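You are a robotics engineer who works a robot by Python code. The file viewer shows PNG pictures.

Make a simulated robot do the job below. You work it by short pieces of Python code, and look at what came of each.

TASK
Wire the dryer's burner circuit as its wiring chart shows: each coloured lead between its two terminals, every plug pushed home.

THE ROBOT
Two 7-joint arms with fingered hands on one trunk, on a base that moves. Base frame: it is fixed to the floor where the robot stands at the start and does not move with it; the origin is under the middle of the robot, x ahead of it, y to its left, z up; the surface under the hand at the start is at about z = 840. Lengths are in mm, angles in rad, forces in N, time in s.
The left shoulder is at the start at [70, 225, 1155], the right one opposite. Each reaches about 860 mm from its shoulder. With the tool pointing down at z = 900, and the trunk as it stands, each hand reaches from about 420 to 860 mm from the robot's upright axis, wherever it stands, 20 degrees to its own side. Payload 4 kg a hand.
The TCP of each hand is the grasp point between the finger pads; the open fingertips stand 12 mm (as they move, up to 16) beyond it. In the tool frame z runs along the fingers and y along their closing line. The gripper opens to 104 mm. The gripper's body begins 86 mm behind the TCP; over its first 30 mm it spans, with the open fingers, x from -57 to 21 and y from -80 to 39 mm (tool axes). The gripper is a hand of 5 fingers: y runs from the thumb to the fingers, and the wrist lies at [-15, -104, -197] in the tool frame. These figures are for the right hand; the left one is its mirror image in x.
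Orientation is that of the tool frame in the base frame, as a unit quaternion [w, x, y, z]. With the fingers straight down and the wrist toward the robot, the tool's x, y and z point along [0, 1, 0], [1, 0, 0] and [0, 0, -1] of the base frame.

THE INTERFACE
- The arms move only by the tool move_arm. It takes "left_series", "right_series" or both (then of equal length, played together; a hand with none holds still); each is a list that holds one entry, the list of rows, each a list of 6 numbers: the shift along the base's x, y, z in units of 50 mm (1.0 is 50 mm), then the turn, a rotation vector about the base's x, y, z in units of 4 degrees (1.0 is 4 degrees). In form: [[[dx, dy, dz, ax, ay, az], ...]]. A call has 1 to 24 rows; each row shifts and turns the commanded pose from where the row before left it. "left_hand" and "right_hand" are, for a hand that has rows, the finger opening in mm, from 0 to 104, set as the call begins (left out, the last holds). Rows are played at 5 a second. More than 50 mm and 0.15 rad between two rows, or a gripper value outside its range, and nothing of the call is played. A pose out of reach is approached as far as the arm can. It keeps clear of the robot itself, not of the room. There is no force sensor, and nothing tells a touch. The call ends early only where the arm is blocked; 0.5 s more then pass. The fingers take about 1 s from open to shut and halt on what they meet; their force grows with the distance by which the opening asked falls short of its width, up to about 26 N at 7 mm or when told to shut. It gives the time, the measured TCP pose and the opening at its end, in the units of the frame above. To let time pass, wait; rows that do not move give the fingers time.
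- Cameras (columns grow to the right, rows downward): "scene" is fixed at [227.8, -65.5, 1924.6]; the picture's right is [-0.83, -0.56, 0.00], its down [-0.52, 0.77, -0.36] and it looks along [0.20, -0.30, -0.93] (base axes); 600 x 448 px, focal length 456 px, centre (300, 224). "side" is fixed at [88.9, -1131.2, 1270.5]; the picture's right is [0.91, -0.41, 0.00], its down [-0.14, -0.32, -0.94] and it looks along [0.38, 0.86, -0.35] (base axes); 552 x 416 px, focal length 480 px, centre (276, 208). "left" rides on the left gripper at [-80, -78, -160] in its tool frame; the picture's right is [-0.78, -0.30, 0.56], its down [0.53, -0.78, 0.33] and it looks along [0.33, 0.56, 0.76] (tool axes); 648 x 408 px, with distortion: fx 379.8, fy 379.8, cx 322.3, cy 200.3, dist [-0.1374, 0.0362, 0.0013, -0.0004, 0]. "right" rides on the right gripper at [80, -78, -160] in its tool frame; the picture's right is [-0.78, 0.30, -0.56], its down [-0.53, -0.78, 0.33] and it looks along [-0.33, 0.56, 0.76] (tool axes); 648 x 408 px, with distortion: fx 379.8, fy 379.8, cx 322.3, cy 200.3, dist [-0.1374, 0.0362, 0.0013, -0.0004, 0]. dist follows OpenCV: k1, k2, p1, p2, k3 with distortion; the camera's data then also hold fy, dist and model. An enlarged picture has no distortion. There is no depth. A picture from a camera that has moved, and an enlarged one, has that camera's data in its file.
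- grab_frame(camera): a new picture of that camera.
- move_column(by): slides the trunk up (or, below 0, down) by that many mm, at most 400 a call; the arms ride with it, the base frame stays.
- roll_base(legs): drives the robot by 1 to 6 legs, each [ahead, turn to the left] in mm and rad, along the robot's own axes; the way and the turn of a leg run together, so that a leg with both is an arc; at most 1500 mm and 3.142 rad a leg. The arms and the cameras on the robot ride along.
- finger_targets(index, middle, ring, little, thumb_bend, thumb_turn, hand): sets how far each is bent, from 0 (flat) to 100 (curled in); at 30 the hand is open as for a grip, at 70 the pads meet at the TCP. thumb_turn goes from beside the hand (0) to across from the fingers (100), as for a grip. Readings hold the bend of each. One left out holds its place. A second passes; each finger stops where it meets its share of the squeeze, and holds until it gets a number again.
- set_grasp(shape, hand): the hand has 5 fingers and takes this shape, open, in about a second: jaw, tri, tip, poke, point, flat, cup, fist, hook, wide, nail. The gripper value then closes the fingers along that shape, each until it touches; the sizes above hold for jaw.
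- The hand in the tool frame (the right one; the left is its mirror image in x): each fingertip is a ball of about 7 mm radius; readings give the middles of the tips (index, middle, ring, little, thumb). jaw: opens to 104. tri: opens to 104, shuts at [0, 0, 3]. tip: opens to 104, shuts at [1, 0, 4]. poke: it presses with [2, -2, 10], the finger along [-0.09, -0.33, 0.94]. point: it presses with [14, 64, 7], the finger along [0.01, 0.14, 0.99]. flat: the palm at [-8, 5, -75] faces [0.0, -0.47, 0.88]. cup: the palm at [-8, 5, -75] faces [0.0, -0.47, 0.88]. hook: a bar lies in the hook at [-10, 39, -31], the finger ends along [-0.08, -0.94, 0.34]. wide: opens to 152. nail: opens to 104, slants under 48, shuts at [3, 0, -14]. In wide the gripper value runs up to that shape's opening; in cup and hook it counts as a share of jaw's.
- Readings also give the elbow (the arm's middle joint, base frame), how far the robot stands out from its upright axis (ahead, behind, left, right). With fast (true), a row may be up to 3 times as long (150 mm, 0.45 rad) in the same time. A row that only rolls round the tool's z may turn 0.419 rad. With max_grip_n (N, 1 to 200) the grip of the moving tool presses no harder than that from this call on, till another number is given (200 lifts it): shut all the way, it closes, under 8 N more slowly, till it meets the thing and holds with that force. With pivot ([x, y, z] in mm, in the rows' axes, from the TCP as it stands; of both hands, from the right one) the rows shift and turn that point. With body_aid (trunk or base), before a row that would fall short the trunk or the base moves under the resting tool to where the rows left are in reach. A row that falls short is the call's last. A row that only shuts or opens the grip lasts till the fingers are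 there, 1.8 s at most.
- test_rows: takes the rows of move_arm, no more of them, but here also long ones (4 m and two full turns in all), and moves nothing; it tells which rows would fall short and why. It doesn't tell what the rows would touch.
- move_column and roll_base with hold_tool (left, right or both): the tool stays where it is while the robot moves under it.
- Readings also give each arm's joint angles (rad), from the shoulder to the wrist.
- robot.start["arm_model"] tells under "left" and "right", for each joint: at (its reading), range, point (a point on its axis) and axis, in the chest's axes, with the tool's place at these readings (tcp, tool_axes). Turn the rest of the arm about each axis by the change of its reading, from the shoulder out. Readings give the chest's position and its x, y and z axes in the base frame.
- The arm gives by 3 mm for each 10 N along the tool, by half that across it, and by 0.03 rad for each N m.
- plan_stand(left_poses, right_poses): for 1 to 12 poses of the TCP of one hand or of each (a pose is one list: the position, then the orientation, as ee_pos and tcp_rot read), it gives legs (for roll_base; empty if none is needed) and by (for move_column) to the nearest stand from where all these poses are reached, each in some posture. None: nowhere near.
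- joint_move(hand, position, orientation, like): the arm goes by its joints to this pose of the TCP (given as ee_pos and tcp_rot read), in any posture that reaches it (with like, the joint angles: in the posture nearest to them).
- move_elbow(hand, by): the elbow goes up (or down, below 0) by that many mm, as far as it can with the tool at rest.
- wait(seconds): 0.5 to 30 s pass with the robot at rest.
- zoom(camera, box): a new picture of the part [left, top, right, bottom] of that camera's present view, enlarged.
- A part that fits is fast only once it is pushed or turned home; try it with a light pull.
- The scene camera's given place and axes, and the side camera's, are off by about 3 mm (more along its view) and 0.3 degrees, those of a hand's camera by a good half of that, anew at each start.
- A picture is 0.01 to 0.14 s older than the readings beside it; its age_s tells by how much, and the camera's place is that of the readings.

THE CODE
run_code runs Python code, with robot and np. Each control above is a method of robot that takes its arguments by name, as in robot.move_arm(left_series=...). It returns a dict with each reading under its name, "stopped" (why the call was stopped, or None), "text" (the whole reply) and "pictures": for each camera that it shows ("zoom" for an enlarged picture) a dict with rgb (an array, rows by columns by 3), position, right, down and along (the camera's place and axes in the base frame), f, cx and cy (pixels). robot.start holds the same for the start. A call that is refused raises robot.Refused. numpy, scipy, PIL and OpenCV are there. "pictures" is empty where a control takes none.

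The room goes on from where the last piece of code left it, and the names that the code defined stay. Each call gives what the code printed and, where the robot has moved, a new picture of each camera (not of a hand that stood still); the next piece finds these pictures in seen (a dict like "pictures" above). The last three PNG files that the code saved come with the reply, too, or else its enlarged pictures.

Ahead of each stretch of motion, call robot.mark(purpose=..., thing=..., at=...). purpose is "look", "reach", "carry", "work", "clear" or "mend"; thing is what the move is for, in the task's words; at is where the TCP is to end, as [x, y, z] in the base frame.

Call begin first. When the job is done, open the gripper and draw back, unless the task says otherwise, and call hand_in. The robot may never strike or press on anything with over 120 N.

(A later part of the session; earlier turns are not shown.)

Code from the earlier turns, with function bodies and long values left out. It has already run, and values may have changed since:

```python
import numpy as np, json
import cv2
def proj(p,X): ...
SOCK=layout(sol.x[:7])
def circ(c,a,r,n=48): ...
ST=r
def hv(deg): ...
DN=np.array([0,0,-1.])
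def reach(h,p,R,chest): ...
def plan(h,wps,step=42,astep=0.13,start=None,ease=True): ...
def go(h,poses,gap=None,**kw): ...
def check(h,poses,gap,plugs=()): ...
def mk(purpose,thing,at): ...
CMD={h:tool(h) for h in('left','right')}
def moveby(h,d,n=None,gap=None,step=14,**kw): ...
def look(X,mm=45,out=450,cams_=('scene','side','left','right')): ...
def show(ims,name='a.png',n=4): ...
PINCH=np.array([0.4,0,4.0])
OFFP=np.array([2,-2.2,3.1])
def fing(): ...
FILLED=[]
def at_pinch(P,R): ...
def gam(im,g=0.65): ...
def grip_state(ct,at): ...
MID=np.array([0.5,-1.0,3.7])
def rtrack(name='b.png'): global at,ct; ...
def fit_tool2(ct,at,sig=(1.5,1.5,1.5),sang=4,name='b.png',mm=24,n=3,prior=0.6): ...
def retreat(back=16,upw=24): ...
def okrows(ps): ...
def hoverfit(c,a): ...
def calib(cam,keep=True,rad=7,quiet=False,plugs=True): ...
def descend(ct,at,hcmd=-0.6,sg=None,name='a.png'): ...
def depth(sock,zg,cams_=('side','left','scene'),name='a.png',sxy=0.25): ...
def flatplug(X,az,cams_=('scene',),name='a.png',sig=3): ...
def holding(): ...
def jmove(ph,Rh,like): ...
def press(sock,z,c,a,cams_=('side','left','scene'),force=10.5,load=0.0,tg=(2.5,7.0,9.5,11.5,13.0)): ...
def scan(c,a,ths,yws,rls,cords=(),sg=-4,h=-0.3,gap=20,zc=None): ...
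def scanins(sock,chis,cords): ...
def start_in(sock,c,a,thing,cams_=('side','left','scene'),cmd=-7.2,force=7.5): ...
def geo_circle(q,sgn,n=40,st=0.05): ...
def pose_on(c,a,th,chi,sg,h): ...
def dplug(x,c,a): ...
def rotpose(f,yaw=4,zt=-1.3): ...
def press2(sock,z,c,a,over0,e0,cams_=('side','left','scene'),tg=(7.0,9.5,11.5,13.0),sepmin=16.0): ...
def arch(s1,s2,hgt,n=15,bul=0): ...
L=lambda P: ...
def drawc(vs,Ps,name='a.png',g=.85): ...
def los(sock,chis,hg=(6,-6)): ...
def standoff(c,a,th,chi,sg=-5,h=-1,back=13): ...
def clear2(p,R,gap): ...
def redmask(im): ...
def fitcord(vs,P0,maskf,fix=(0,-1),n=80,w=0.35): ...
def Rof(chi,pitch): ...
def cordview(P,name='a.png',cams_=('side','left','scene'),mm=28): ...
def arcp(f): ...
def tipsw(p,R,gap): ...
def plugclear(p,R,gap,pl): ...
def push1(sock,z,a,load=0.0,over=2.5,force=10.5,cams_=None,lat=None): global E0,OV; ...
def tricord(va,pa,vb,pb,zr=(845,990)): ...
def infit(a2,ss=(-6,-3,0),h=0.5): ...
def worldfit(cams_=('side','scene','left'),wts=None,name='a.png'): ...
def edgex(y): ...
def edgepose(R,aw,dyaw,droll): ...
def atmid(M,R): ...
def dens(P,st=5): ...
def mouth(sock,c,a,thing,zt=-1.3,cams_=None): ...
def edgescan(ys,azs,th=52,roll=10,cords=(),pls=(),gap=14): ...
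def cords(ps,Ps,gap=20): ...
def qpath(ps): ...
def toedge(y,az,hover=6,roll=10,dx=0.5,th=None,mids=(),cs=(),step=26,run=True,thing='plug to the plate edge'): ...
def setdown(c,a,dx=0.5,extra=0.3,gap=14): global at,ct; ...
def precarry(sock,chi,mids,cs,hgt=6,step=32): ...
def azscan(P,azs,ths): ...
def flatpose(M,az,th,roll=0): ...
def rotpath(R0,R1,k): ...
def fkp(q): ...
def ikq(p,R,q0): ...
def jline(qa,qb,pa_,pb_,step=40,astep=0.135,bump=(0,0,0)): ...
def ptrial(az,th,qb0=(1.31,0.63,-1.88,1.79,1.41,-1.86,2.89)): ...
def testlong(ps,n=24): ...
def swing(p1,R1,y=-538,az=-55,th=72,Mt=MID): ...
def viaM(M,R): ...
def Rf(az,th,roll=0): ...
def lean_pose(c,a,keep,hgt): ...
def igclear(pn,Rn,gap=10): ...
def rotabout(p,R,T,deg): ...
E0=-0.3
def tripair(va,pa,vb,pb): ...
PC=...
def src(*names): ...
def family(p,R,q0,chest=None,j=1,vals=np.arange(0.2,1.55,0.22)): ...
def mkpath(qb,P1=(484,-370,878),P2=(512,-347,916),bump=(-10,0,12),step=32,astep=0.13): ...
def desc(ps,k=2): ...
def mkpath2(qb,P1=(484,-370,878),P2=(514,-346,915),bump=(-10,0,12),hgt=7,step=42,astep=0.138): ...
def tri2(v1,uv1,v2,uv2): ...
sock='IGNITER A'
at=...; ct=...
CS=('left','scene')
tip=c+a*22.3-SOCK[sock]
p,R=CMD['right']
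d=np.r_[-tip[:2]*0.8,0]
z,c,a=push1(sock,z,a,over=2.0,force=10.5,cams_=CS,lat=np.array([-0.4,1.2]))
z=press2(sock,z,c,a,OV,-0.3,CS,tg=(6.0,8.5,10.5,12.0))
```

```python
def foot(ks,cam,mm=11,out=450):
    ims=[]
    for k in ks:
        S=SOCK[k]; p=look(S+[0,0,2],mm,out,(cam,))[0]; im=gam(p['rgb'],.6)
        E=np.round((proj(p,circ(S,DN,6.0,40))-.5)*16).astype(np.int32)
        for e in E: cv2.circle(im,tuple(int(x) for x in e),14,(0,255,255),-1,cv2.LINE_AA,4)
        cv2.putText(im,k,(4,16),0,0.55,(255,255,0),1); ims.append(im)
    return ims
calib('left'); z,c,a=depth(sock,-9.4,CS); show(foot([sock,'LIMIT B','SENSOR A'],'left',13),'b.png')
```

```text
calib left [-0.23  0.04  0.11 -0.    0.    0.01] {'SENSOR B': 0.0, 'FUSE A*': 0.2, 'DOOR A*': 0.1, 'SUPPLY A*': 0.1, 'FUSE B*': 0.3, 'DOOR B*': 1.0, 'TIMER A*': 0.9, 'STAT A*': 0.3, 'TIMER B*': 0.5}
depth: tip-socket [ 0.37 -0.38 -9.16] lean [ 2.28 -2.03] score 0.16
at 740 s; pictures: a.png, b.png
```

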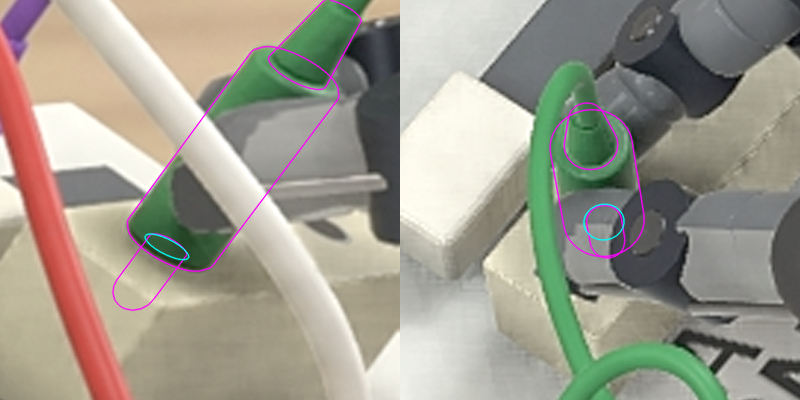

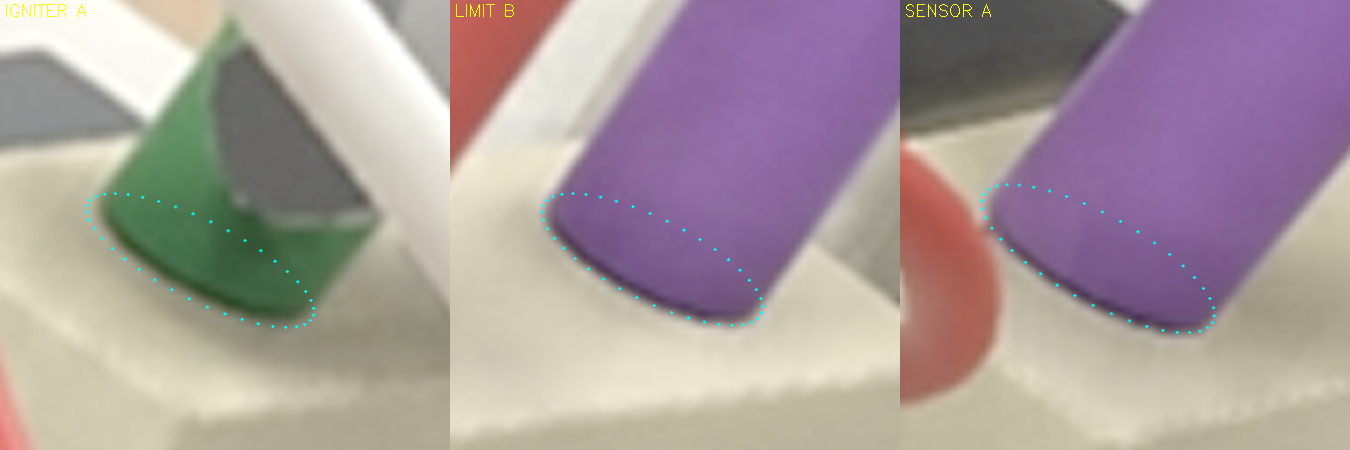

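```python
f0=foot([sock],'left',13); p,R=CMD['right']
go('right',[(p+[-0.2,0.1,-3.3],R),(p+[-0.4,0.2,-6.4],R),(p+[-0.5,0.2,-9.2],R)]); fing(); calib('left',quiet=True)
z,c,a=depth(sock,-9.4,CS); f1=foot([sock,'LIMIT B'],'left',13); show(f0+f1,'b.png'); rtrack('c.png'); print(grip_state(ct,at))
```

```text
t=740.7 right at [ 633.2 -468.6  881.2] err [0.88 0.01 4.27] rot [ 0.41 -0.63  0.17] gap 5.6 chest z 1264.0 elbow [141.2, -485.9, 1076.9] stopped None
  tips [0.5, 10.0, 3.3] [-0.2, -8.9, 3.1] gap 5.6 pinchCMD [ 635.33 -466.8   874.97]
depth: tip-socket [ 0.1  -0.06 -9.95] lean [ 0.7 -0.1] score 0.17
  in-hand shift [ 0.05  0.17 -0.06] turn 1.2 th 57.1 score 0.23
{'s': -2.7, 'h': 0.9, 'lat': 1.5, 'sep': 18.9, 'th': 57.1, 'skew': 4.2}
at 741 s; pictures: scene, side, a.png, b.png, c.png
```

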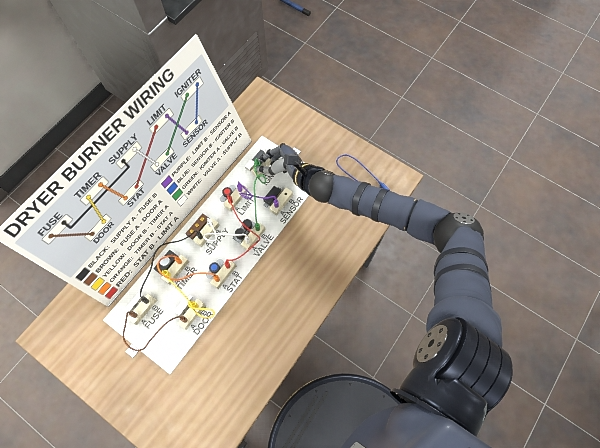

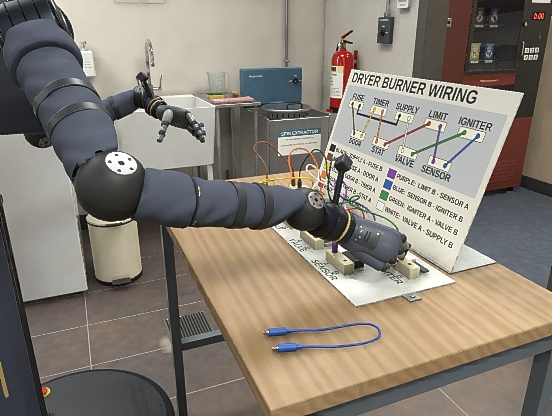

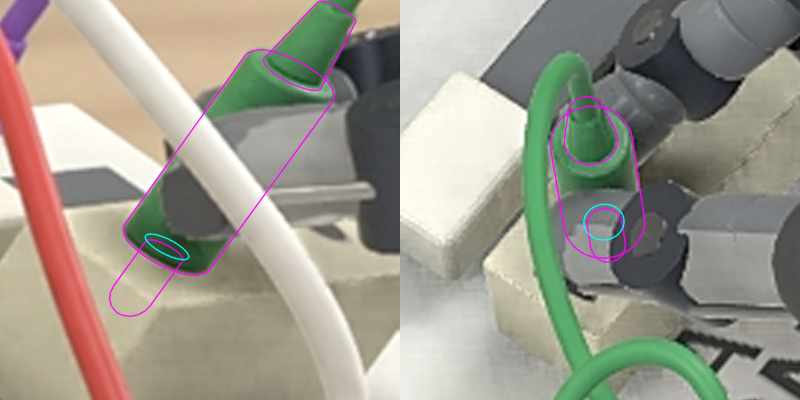

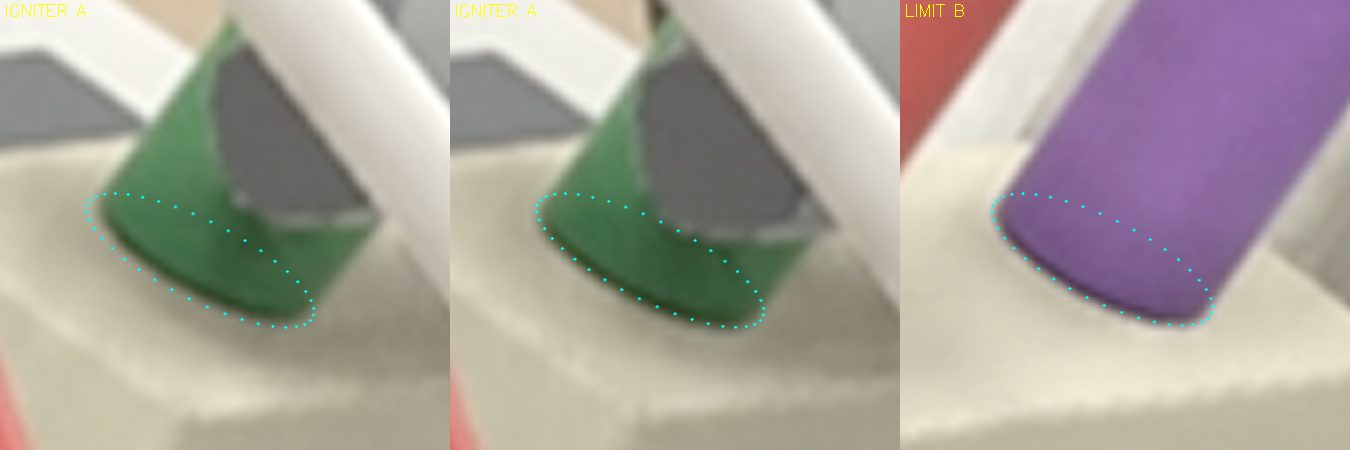

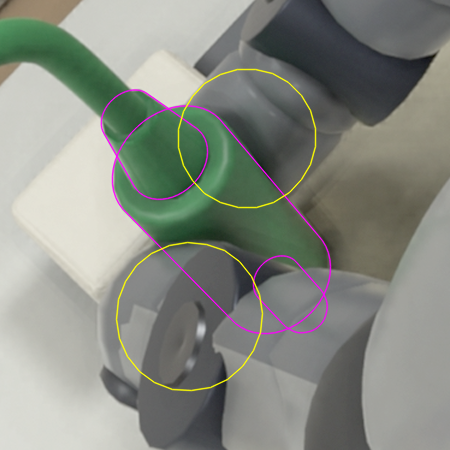

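```python
moveby('right',[0.3,0,7.8],3); fing(); calib('left',quiet=True)
z,c,a=depth(sock,-9.5,CS); f2=foot([sock],'left',13); show(f0+f1[:1]+f2+f1[1:],'b.png')
```

```text
t=741.6 right at [ 633.1 -468.8  883.6] err [ 0.48 -0.19 -1.13] rot [0.59 0.1  0.24] gap 5.6 chest z 1263.7 elbow [136.5, -491.5, 1076.0] stopped None
  tips [0.5, 10.0, 3.3] [-0.8, -9.5, 3.5] gap 5.6 pinchCMD [ 635.63 -466.8   882.77]
depth: tip-socket [ 0.24 -0.39 -9.67] lean [ 1.03 -1.06] score 0.17
at 742 s; pictures: scene, side, a.png, b.png
```

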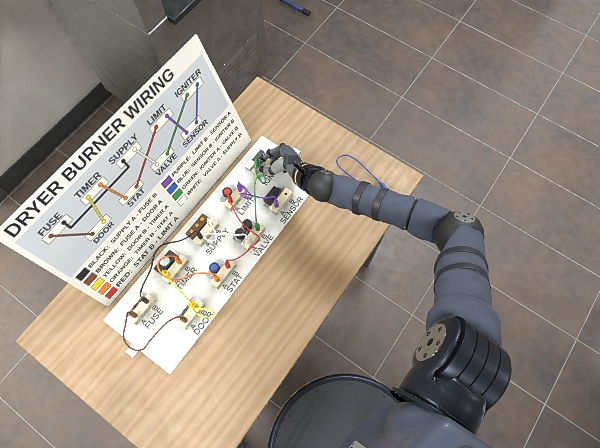

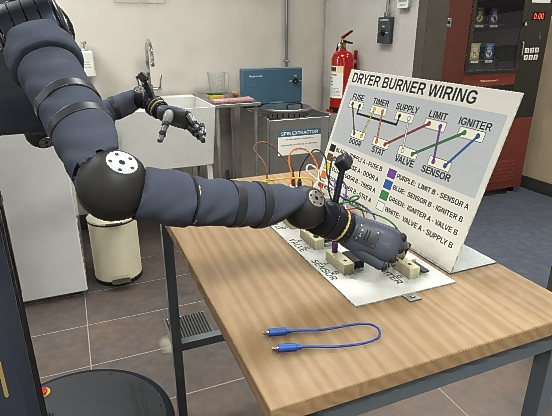

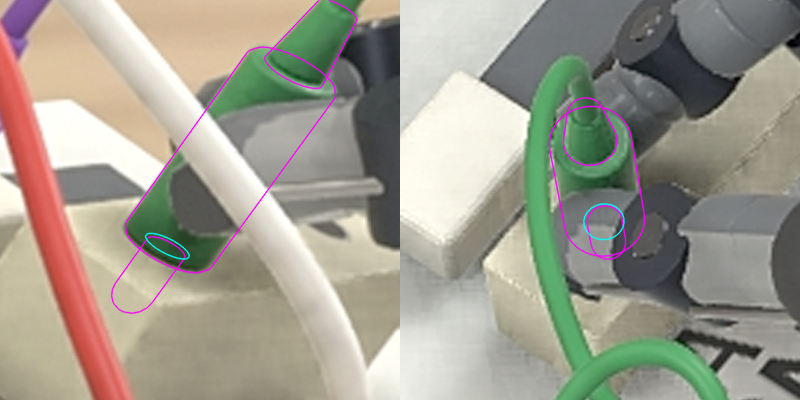

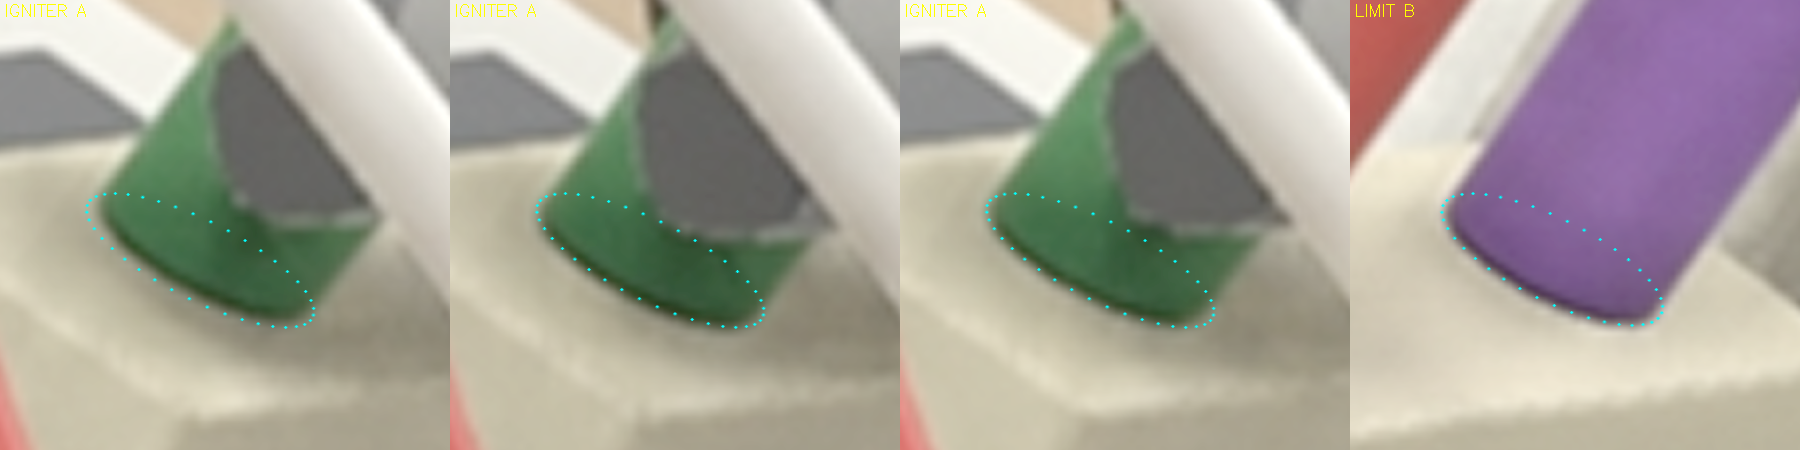

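```python
mk('clear','green lead, second plug',retreat()[0]); moveby('right',[0,0,0],1,gap=20); fing()
z,c,a=depth(sock,-9.5,CS)
if z<-9.15 and sock not in FILLED: FILLED.append(sock)
SKIP=[]; vs=look([585,-410,935],115,640,('scene','left','side')); show([gam(v['rgb'],.8) for v in vs],'b.png')
```

```text
t=743.1 right at [ 631.8 -469.6  883.4] err [-0.82 -0.99 -1.33] rot [0.59 0.1  0.24] gap 18.7 chest z 1264.8 elbow [139.7, -488.8, 1080.3] stopped None
  tips [-0.1, 17.7, 4.0] [0.3, -18.0, 2.6] gap 18.7 pinchCMD [ 635.63 -466.8   882.77]
depth: tip-socket [ 0.16 -0.48 -9.75] lean [ 0.62 -1.54] score 0.18
at 743 s; pictures: scene, right, side, a.png, b.png
```

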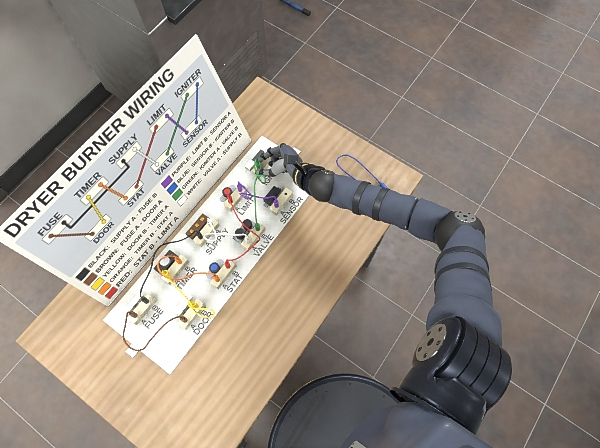

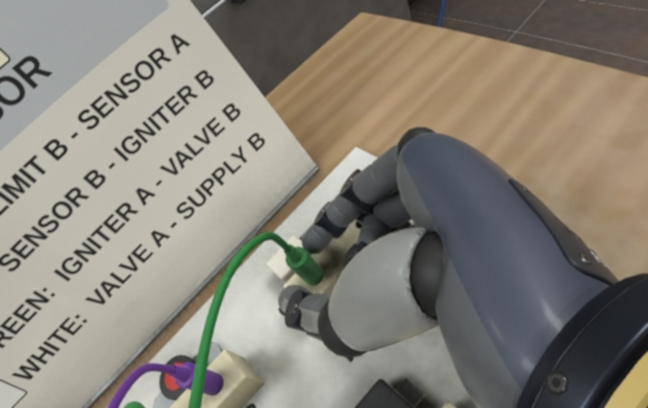

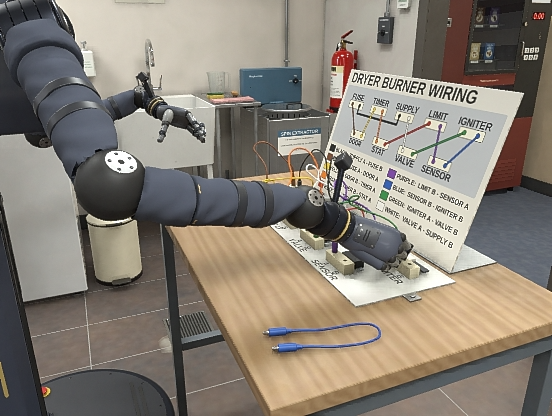

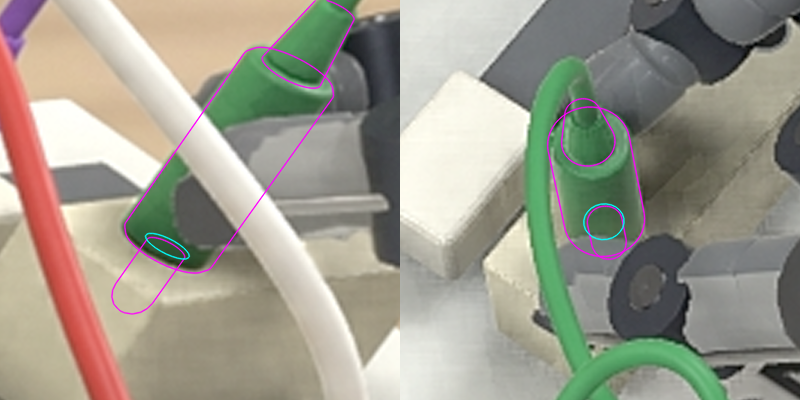

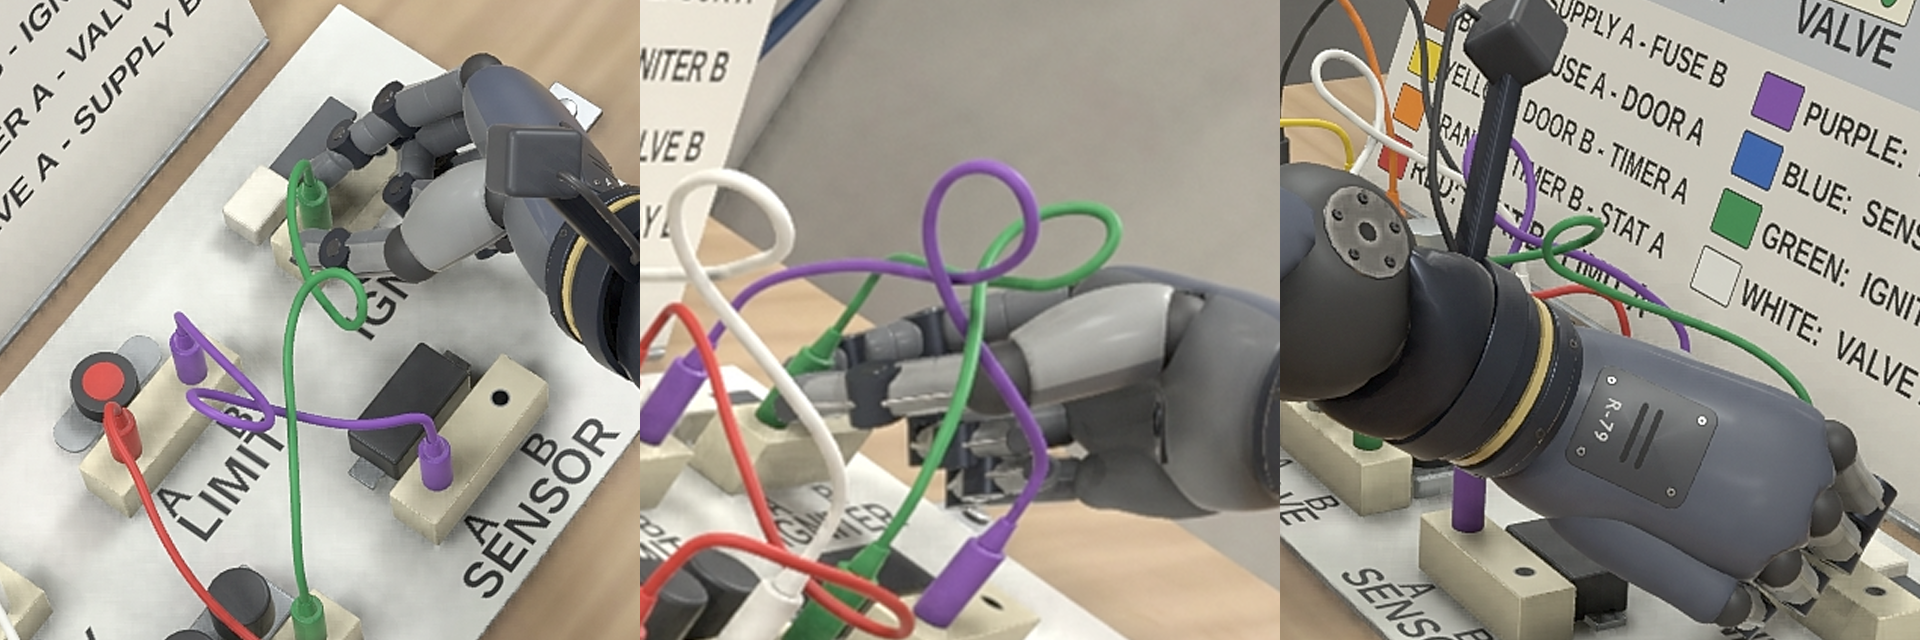

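```python
pb=[(x-640,y) for x,y in[(835,325),(860,295),(890,262),(940,270),(1000,283),(1060,280),(1100,258),(1115,228),(1090,208),(1040,215),(998,245),(978,300),(970,370),(945,440),(910,500),(885,545)]]
T1=tricord(vs[0],[(305,165),(294,190),(294,225),(305,275),(330,315),(352,328)],vs[1],pb[:8],zr=(895,1010))
T2=tricord(vs[0],[(362,305),(345,278),(320,275),(298,310),(288,370),(293,450),(297,540)],vs[1],pb[6:],zr=(895,1010)); T=np.vstack([T1,T2]); print(T.round(0))
GC=dens([SOCK['IGNITER A']+[0,0,35]]+list(T[:,:3])+[SOCK['VALVE B']+[0,0,35]]); print(len(GC)*5); drawc(vs,[GC,PC],'a.png')
cB1,aB1=flatplug(np.array([340,-574,842.75]),168,('side','left'),'b.png',sig=4)
cB2,aB2=flatplug(np.array([336,-614,842.75]),168,('side','left'),'c.png',sig=4)
```

```text
[[ 636. -468.  910.    0.]
 [ 632. -455.  915.    0.]
 [ 615. -435.  936.    0.]
 [ 597. -419.  942.    1.]
 [ 577. -408.  951.    0.]
 [ 564. -404.  962.    0.]
 [ 580. -428.  922.    0.]
 [ 588. -429.  933.    0.]
 [ 582. -411.  972.    0.]
 [ 586. -401.  956.    0.]
 [ 566. -372.  982.    0.]
 [ 560. -361.  943.    0.]
 [ 544. -339.  927.    0.]]
400
plug [ 339.23 -573.93  842.75] az 163.0 el -0.0 0.29
plug [ 336.45 -614.41  842.75] az 161.7 el -0.0 0.25
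at 743 s; pictures: a.png, b.png, c.png
```

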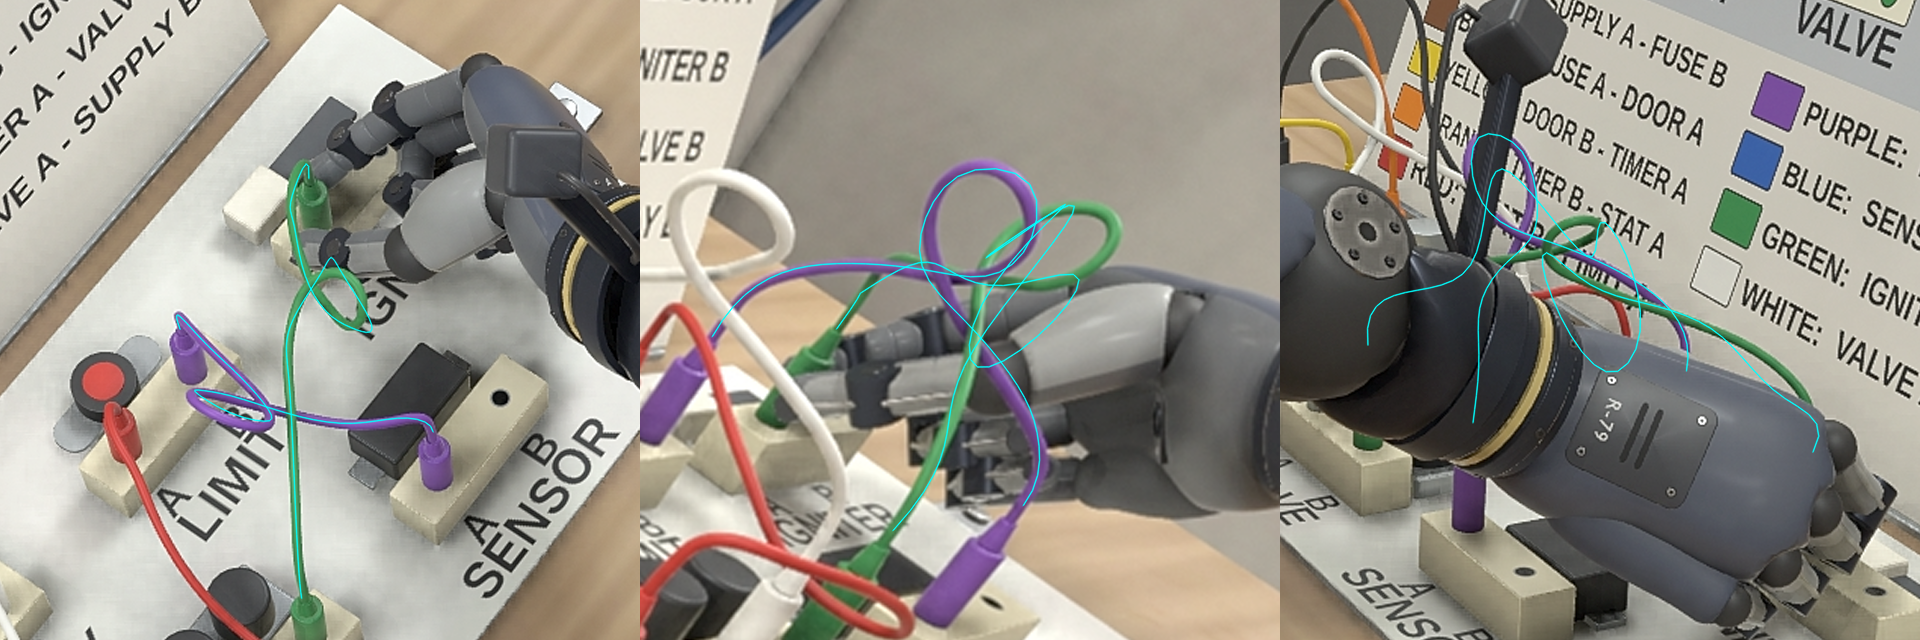

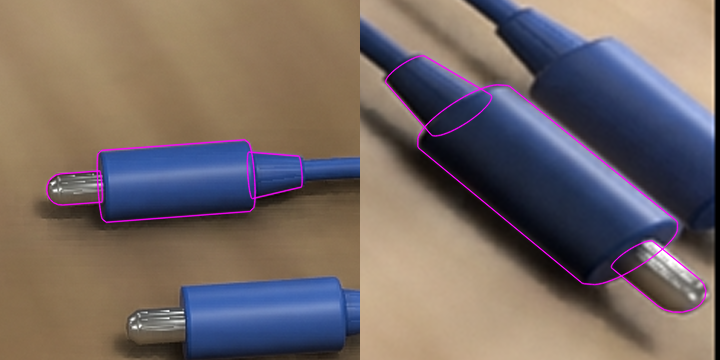

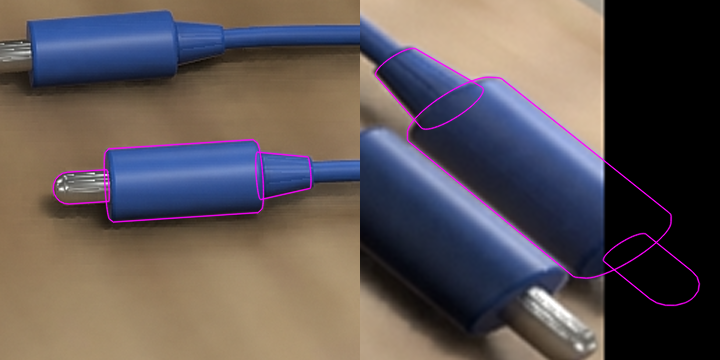

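```python
GC=dens([SOCK['IGNITER A']+[0,0,35],(636,-467,911),(629,-454,926),(615,-435,936),(597,-419,942),(577,-408,951),(564,-404,962),(568,-412,972),(582,-411,970),(584,-398,957),(572,-378,950),(560,-361,943),(544,-339,927),SOCK['VALVE B']+[0,0,35]])
ch=np.array(ST['chest position']); print(ch,np.round(ST['right_joint angles'],2))
for az in(162,170):
  for th in(54,62):
    M=cB2-aB2*3+[0,0,2.2]; p,R=flatpose(M,az,th,1); b=reach('right',p,R,ch)
    print(az,th,None if b is None else (round(b[0],2),b[1].round(2).tolist()),plugclear(p-OFFP,R,18,(cB1,aB1)))
    print(family(p,R,[0.3,0.9,-0.5,1.6,-0.5,-1.6,-0.5],vals=(0.5,0.8,1.1,1.4)).round(2).tolist())
edgescan((-515,-528),(-60,-72,-85),th=46,roll=10.5,cords=[PC,GC],gap=14.5)
```

```text
[   0.5    0.3 1264.8] [ 0.27  0.96 -0.5   1.4   0.26 -0.44  2.14]
162 54 (np.float64(0.27), [0.6, 0.27, 0.8, 1.05, -1.14, -1.73, 0.74]) (7.7, 3)
[[0.44, 0.5, 0.35, 1.05, -0.59, -1.96, 0.94], [0.41, 0.8, -0.19, 1.05, 0.1, -2.04, 1.28], [0.89, 1.1, -1.34, 1.05, 0.98, -1.81, 1.67]]
162 62 (np.float64(0.47), [0.8, 0.06, 1.24, 1.22, -1.51, -1.38, 0.65]) (7.6, 3)
[[0.33, 0.5, 0.38, 1.22, -0.5, -1.94, 1.0], [0.27, 0.8, -0.05, 1.22, 0.09, -2.01, 1.35], [0.47, 1.1, -0.7, 1.22, 0.69, -1.88, 1.69]]
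170 54 (np.float64(0.49), [0.73, 0.09, 1.12, 1.16, -1.48, -1.43, 0.56]) (6.2, 3)
[[0.36, 0.5, 0.32, 1.16, -0.55, -1.92, 0.86], [0.33, 0.8, -0.15, 1.16, 0.06, -2.0, 1.2], [0.65, 1.1, -1.0, 1.16, 0.75, -1.86, 1.57]]
170 62 (np.float64(0.43), [0.71, 0.03, 1.15, 1.32, -1.38, -1.36, 0.52]) (6.4, 3)
[[0.26, 0.5, 0.36, 1.32, -0.46, -1.9, 0.92], [0.2, 0.8, -0.02, 1.32, 0.06, -1.96, 1.26], [0.36, 1.1, -0.59, 1.32, 0.59, -1.86, 1.6]]
-515 -60 0.79 tab (9.1, 1) blk (7.7, 2) plg (50.7, 2) [(56.0, 2), (92.7, 17)] []
-515 -72 0.75 tab (9.1, 1) blk (5.0, 2) plg (42.3, 2) [(45.0, 15), (84.1, 17)] []
-515 -85 0.74 tab (9.1, 1) blk (8.1, 2) plg (33.3, 15) [(35.7, 15), (75.4, 15)] []
-528 -60 0.82 tab (9.1, 1) blk (16.2, 2) plg (61.2, 2) [(65.2, 15), (100.4, 17)] []
-528 -72 0.77 tab (9.1, 1) blk (15.6, 2) plg (51.8, 15) [(54.4, 15), (91.9, 15)] []
-528 -85 0.76 tab (9.1, 1) blk (17.0, 2) plg (44.1, 15) [(46.6, 15), (82.8, 15)] []
at 743 s; pictures: none, as the robot has not moved
```

```python
M=cB2-aB2*3+[0,0,2.2]; p1,R1=flatpose(M,168,57,1); PH=(p1+[0,0,14],R1); p0,R0=CMD['right']; P0=p0+R0@PINCH; qa=np.array(ST['right_joint angles'])
a_=at_pinch(P0+hv(222)*55+[0,0,30],R0); qa1,_,_=ikq(*a_,qa); b_=at_pinch(M+[8,0,42],R1)
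FM=family(*b_,[0.3,0.9,-0.5,1.6,-0.5,-1.6,-0.5],vals=(0.3,0.5,0.8,1.1)); print(FM.round(2))
for qb in FM:
    wps=[at_pinch(P0+hv(208)*20+[0,0,7],R0)+(14,),a_+(30,)]+jline(qa1,qb,a_,b_,bump=(0,-15,35))+[PH+(16,)]
    ps=plan('right',wps,step=45,astep=0.14); print(check('right',ps,20,[k for k in FILLED if k!='IGNITER A']),cords(ps,[GC,PC],20),testlong(ps)[:130].replace('\n',' '))
```

```text
[[ 0.49  0.3   0.63  1.27 -0.96 -1.83  0.63]
 [ 0.38  0.5   0.36  1.27 -0.58 -2.    0.81]
 [ 0.32  0.8  -0.04  1.27  0.   -2.1   1.16]
 [ 0.51  1.1  -0.66  1.27  0.61 -1.99  1.52]]
(22, 0.03, {'table': (22.3, 1, 21), 'chart': (76.2, 1, 0), 'blocks': (17.4, 11, 0), 'plugs': (47.0, 5, 0)}) [(11.7, 0), (43.9, 0)] every row is in reach right fingertips at the last pose, as now bent (base frame): [[337.0, -635.0, 862.0], [362.0, -618.0, 911.0]
(20, 0.03, {'table': (22.3, 1, 19), 'chart': (76.5, 1, 0), 'blocks': (17.7, 11, 0), 'plugs': (46.9, 5, 0)}) [(11.7, 0), (43.8, 0)] every row is in reach right fingertips at the last pose, as now bent (base frame): [[337.0, -635.0, 861.0], [362.0, -618.0, 911.0]
(19, 0.04, {'table': (22.3, 1, 18), 'chart': (76.4, 1, 0), 'blocks': (17.6, 11, 0), 'plugs': (46.9, 5, 0)}) [(11.7, 0), (43.8, 0)] every row is in reach right fingertips at the last pose, as now bent (base frame): [[337.0, -635.0, 862.0], [362.0, -618.0, 911.0]
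(19, 0.07, {'table': (22.3, 1, 18), 'chart': (76.2, 1, 0), 'blocks': (17.4, 11, 0), 'plugs': (47.0, 5, 0)}) [(11.7, 0), (43.9, 0)] every row is in reach right fingertips at the last pose, as now bent (base frame): [[337.0, -635.0, 862.0], [362.0, -618.0, 911.0]
at 743 s; pictures: scene, side
```

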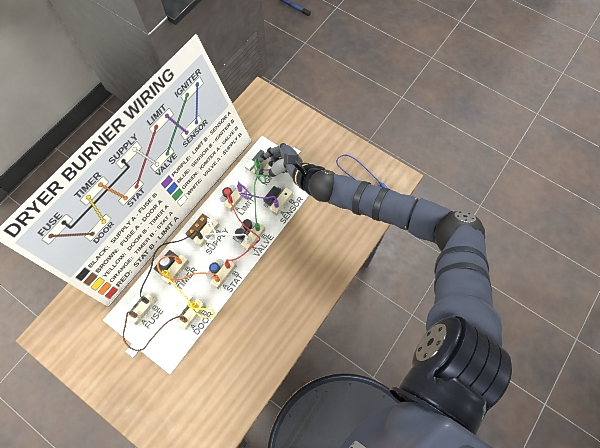

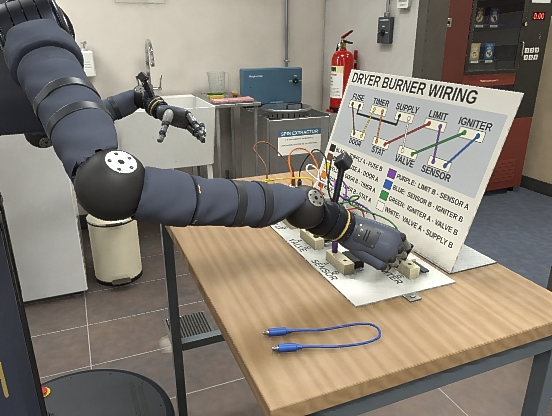

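```python
b_=at_pinch(M+[6,0,32],R1); qb=family(*b_,FM[1],vals=(0.55,))[0]
wps=[at_pinch(P0+hv(208)*20+[0,0,7],R0)+(14,),a_+(30,)]+jline(qa1,qb,a_,b_,bump=(0,-15,30))+[PH+(14,)]
ps=plan('right',wps,step=45,astep=0.135); print(check('right',ps,20,[k for k in FILLED if k!='IGNITER A']),cords(ps,[GC,PC],20),[np.round(p+R@PINCH).tolist() for p,R in ps[:6]])
if okrows(ps):
    mk('clear','green lead, second plug',ps[4][0]); go('right',ps[:5]); PS=ps[5:]
    vs=look([600,-470,910],100,480,('side','scene','left','right')); show([gam(v['rgb'],.8) for v in vs],'b.png')
```

```text
(20, 0.03, {'table': (22.3, 1, 19), 'chart': (76.4, 1, 0), 'blocks': (17.6, 11, 0), 'plugs': (46.9, 5, 0)}) [(11.7, 0), (43.9, 0)] [[630.0, -470.0, 885.0], [619.0, -476.0, 889.0], [604.0, -493.0, 904.0], [588.0, -508.0, 914.0], [570.0, -519.0, 918.0], [553.0, -530.0, 922.0]]
t=744.6 right at [ 566.9 -520.3  921.7] err [-0.51  0.11  0.9 ] rot [ 0.39 -0.04  0.36] gap 18.7 chest z 1264.3 elbow [92.5, -531.9, 1142.3] stopped None
at 745 s; pictures: scene, right, side, b.png
```

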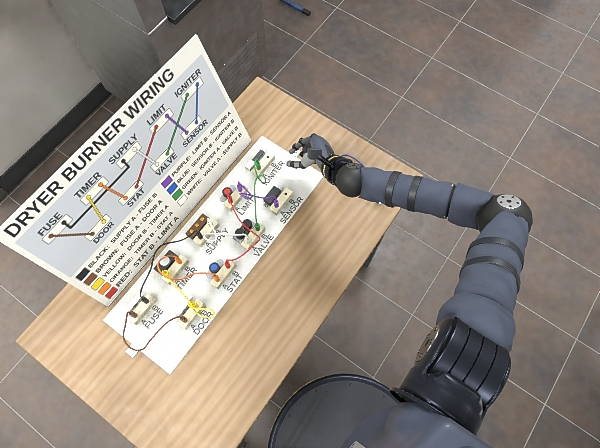

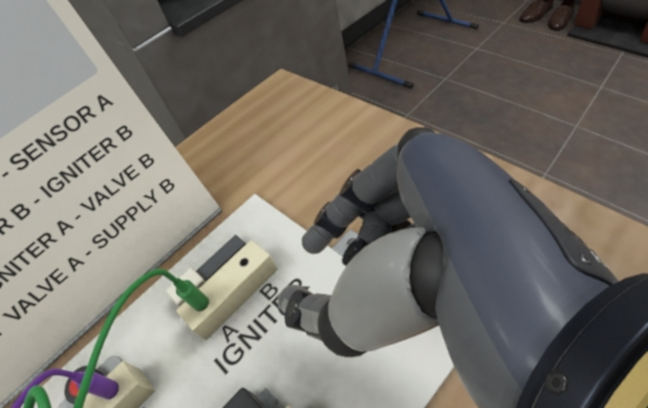

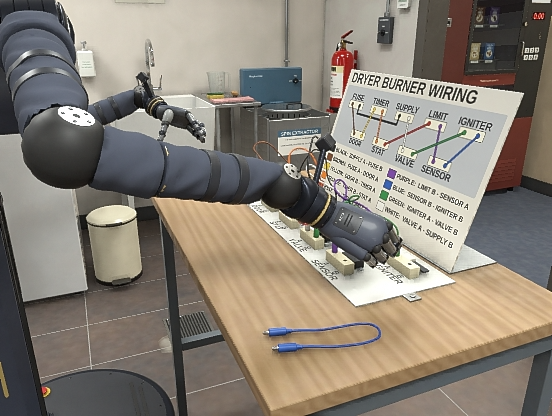

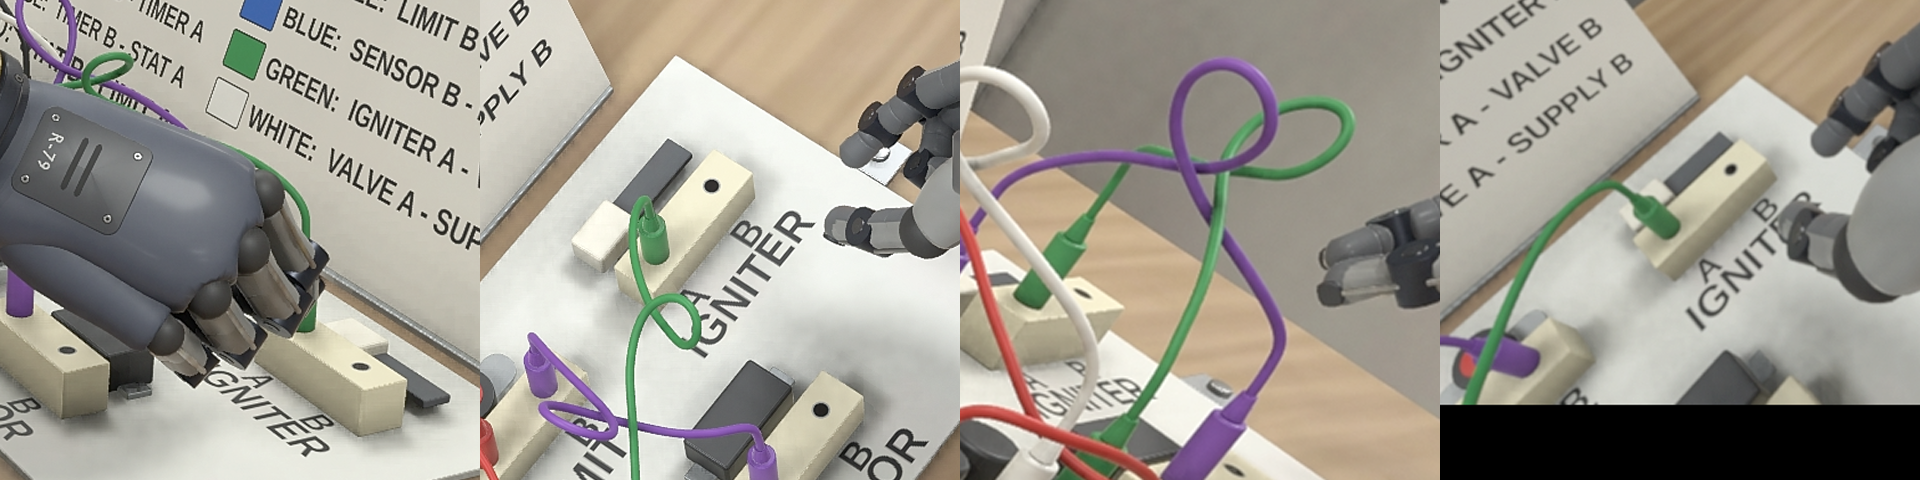

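```python
if okrows(PS):
    mk('reach','blue lead, first plug',p1); go('right',PS,gap=18); fing(); print(np.round(ST['right_joint angles'],2))
    ct,at=hoverfit(cB2,aB2)
```

```text
t=747.9 right at [ 340.9 -620.   866.9] err [-1.76 -1.2   1.46] rot [ 0.22 -0.31 -0.23] gap 17.5 chest z 1262.7 elbow [156.5, -509.8, 1115.9] stopped None
  tips [0.7, 16.8, 3.6] [-0.3, -17.0, 3.3] gap 17.5 pinchCMD [ 340.85 -618.48  861.87]
[ 0.44  1.07 -0.59  1.24  0.57 -1.96  1.51]
{'s': -3.6, 'h': 16.7, 'lat': -2.5, 'sep': 33.8, 'th': 57.3, 'skew': -6.3} 0.25 offset [-0.27  1.41 -0.12]
at 748 s; pictures: scene, right, side, b.png
```

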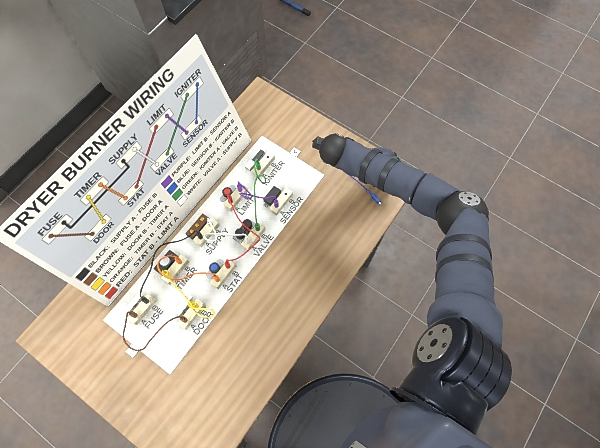

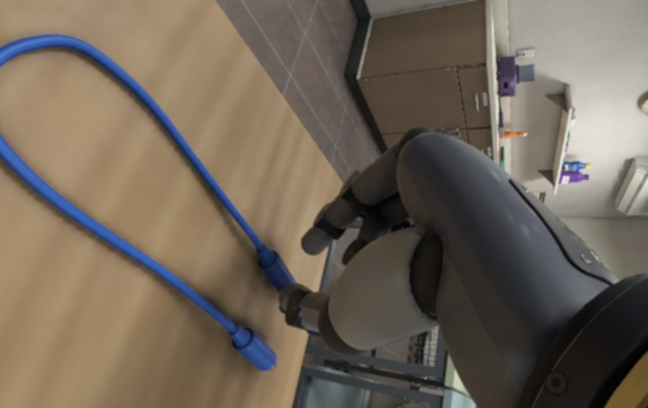

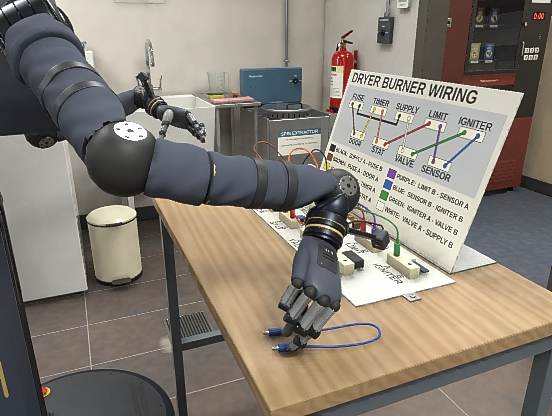

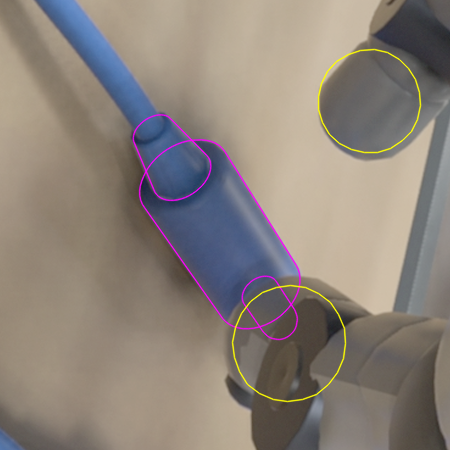

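```python
r_=descend(ct,at,2.1,-3.0); fing(); print(CMD['right'][0]-OFFP+CMD['right'][1]@MID)
vs=look(cB2,30,420,('side',)); show([gam(v['rgb'],.7) for v in vs],'c.png')
```

```text
t=749.0 right at [ 342.3 -617.5  851.9] err [-0.11 -0.15  0.68] rot [ 0.25 -0.31 -0.12] gap 17.5 chest z 1262.2 elbow [158.0, -505.7, 1110.1] stopped None
down {'s': -3.1, 'h': 2.8, 'lat': -2.8, 'sep': 32.4, 'th': 57.3, 'skew': -5.8} 0.27
  tips [-0.5, 17.0, 3.8] [-1.3, -15.4, 2.9] gap 17.5 pinchCMD [ 340.6  -617.03  847.65]
[ 339.05 -613.9   844.72]
at 749 s; pictures: scene, right, side, a.png, c.png
```

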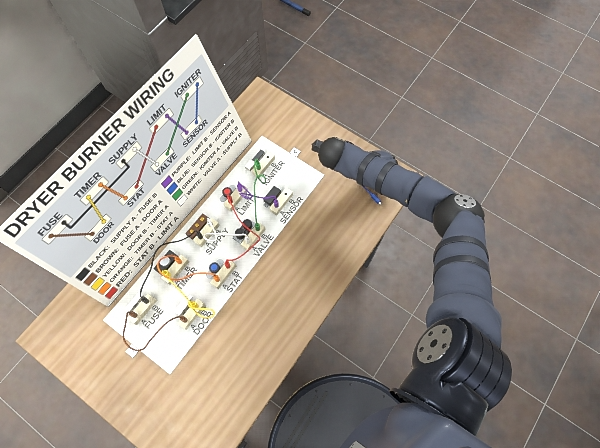

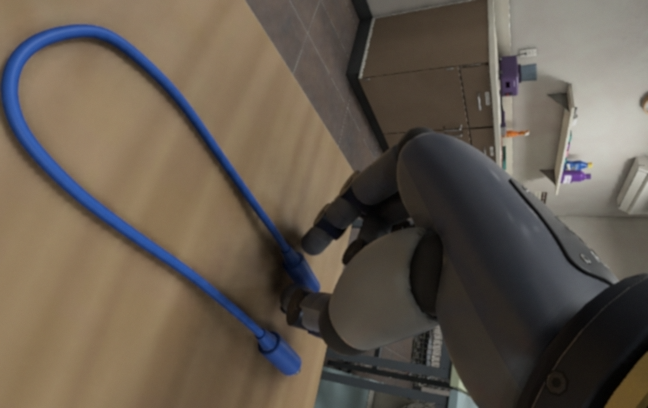

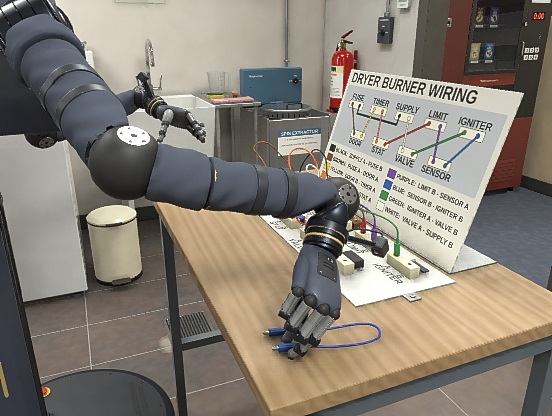

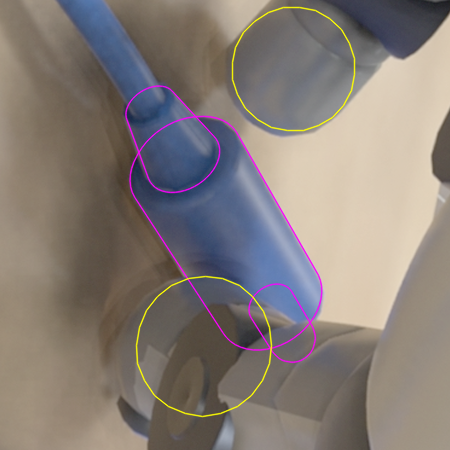

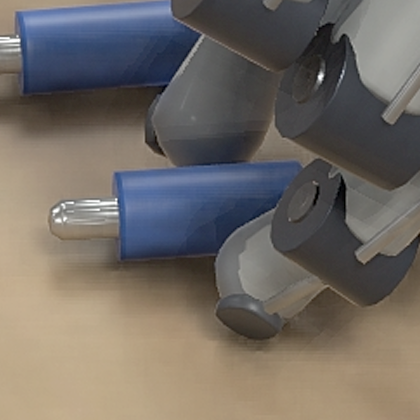

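```python
c1,a1=r_[0],r_[1]; R=CMD['right'][1]; d=-R[:,1]*0.9; d[2]=-0.3
moveby('right',d,2,gap=0,max_grip_n=5.0); fing()
a2=a1*[1,0.4,1]; a2/=np.linalg.norm(a2); ct,at,s_=fit_tool2(c1-R.T@d,a2,(1.3,1.3,1.3),4,mm=22); g=grip_state(ct,at); print('closed',g,round(s_,2),ct,at)
```

```text
t=749.9 right at [ 342.  -619.1  853.1] err [-0.6  -2.63  2.18] rot [ 0.09 -0.15 -0.31] gap 3.8 chest z 1262.1 elbow [158.0, -505.7, 1110.1] stopped None
  tips [1.1, 9.6, 5.5] [0.1, -12.5, 2.2] gap 3.8 pinchCMD [ 340.79 -616.15  847.35]
closed {'s': -4.0, 'h': 1.8, 'lat': -0.2, 'sep': 22.4, 'th': 61.5, 'skew': -6.7} 0.25 [-2.01 -2.09  7.31] [-0.87 -0.12  0.47]
at 750 s; pictures: scene, right, side, b.png
```

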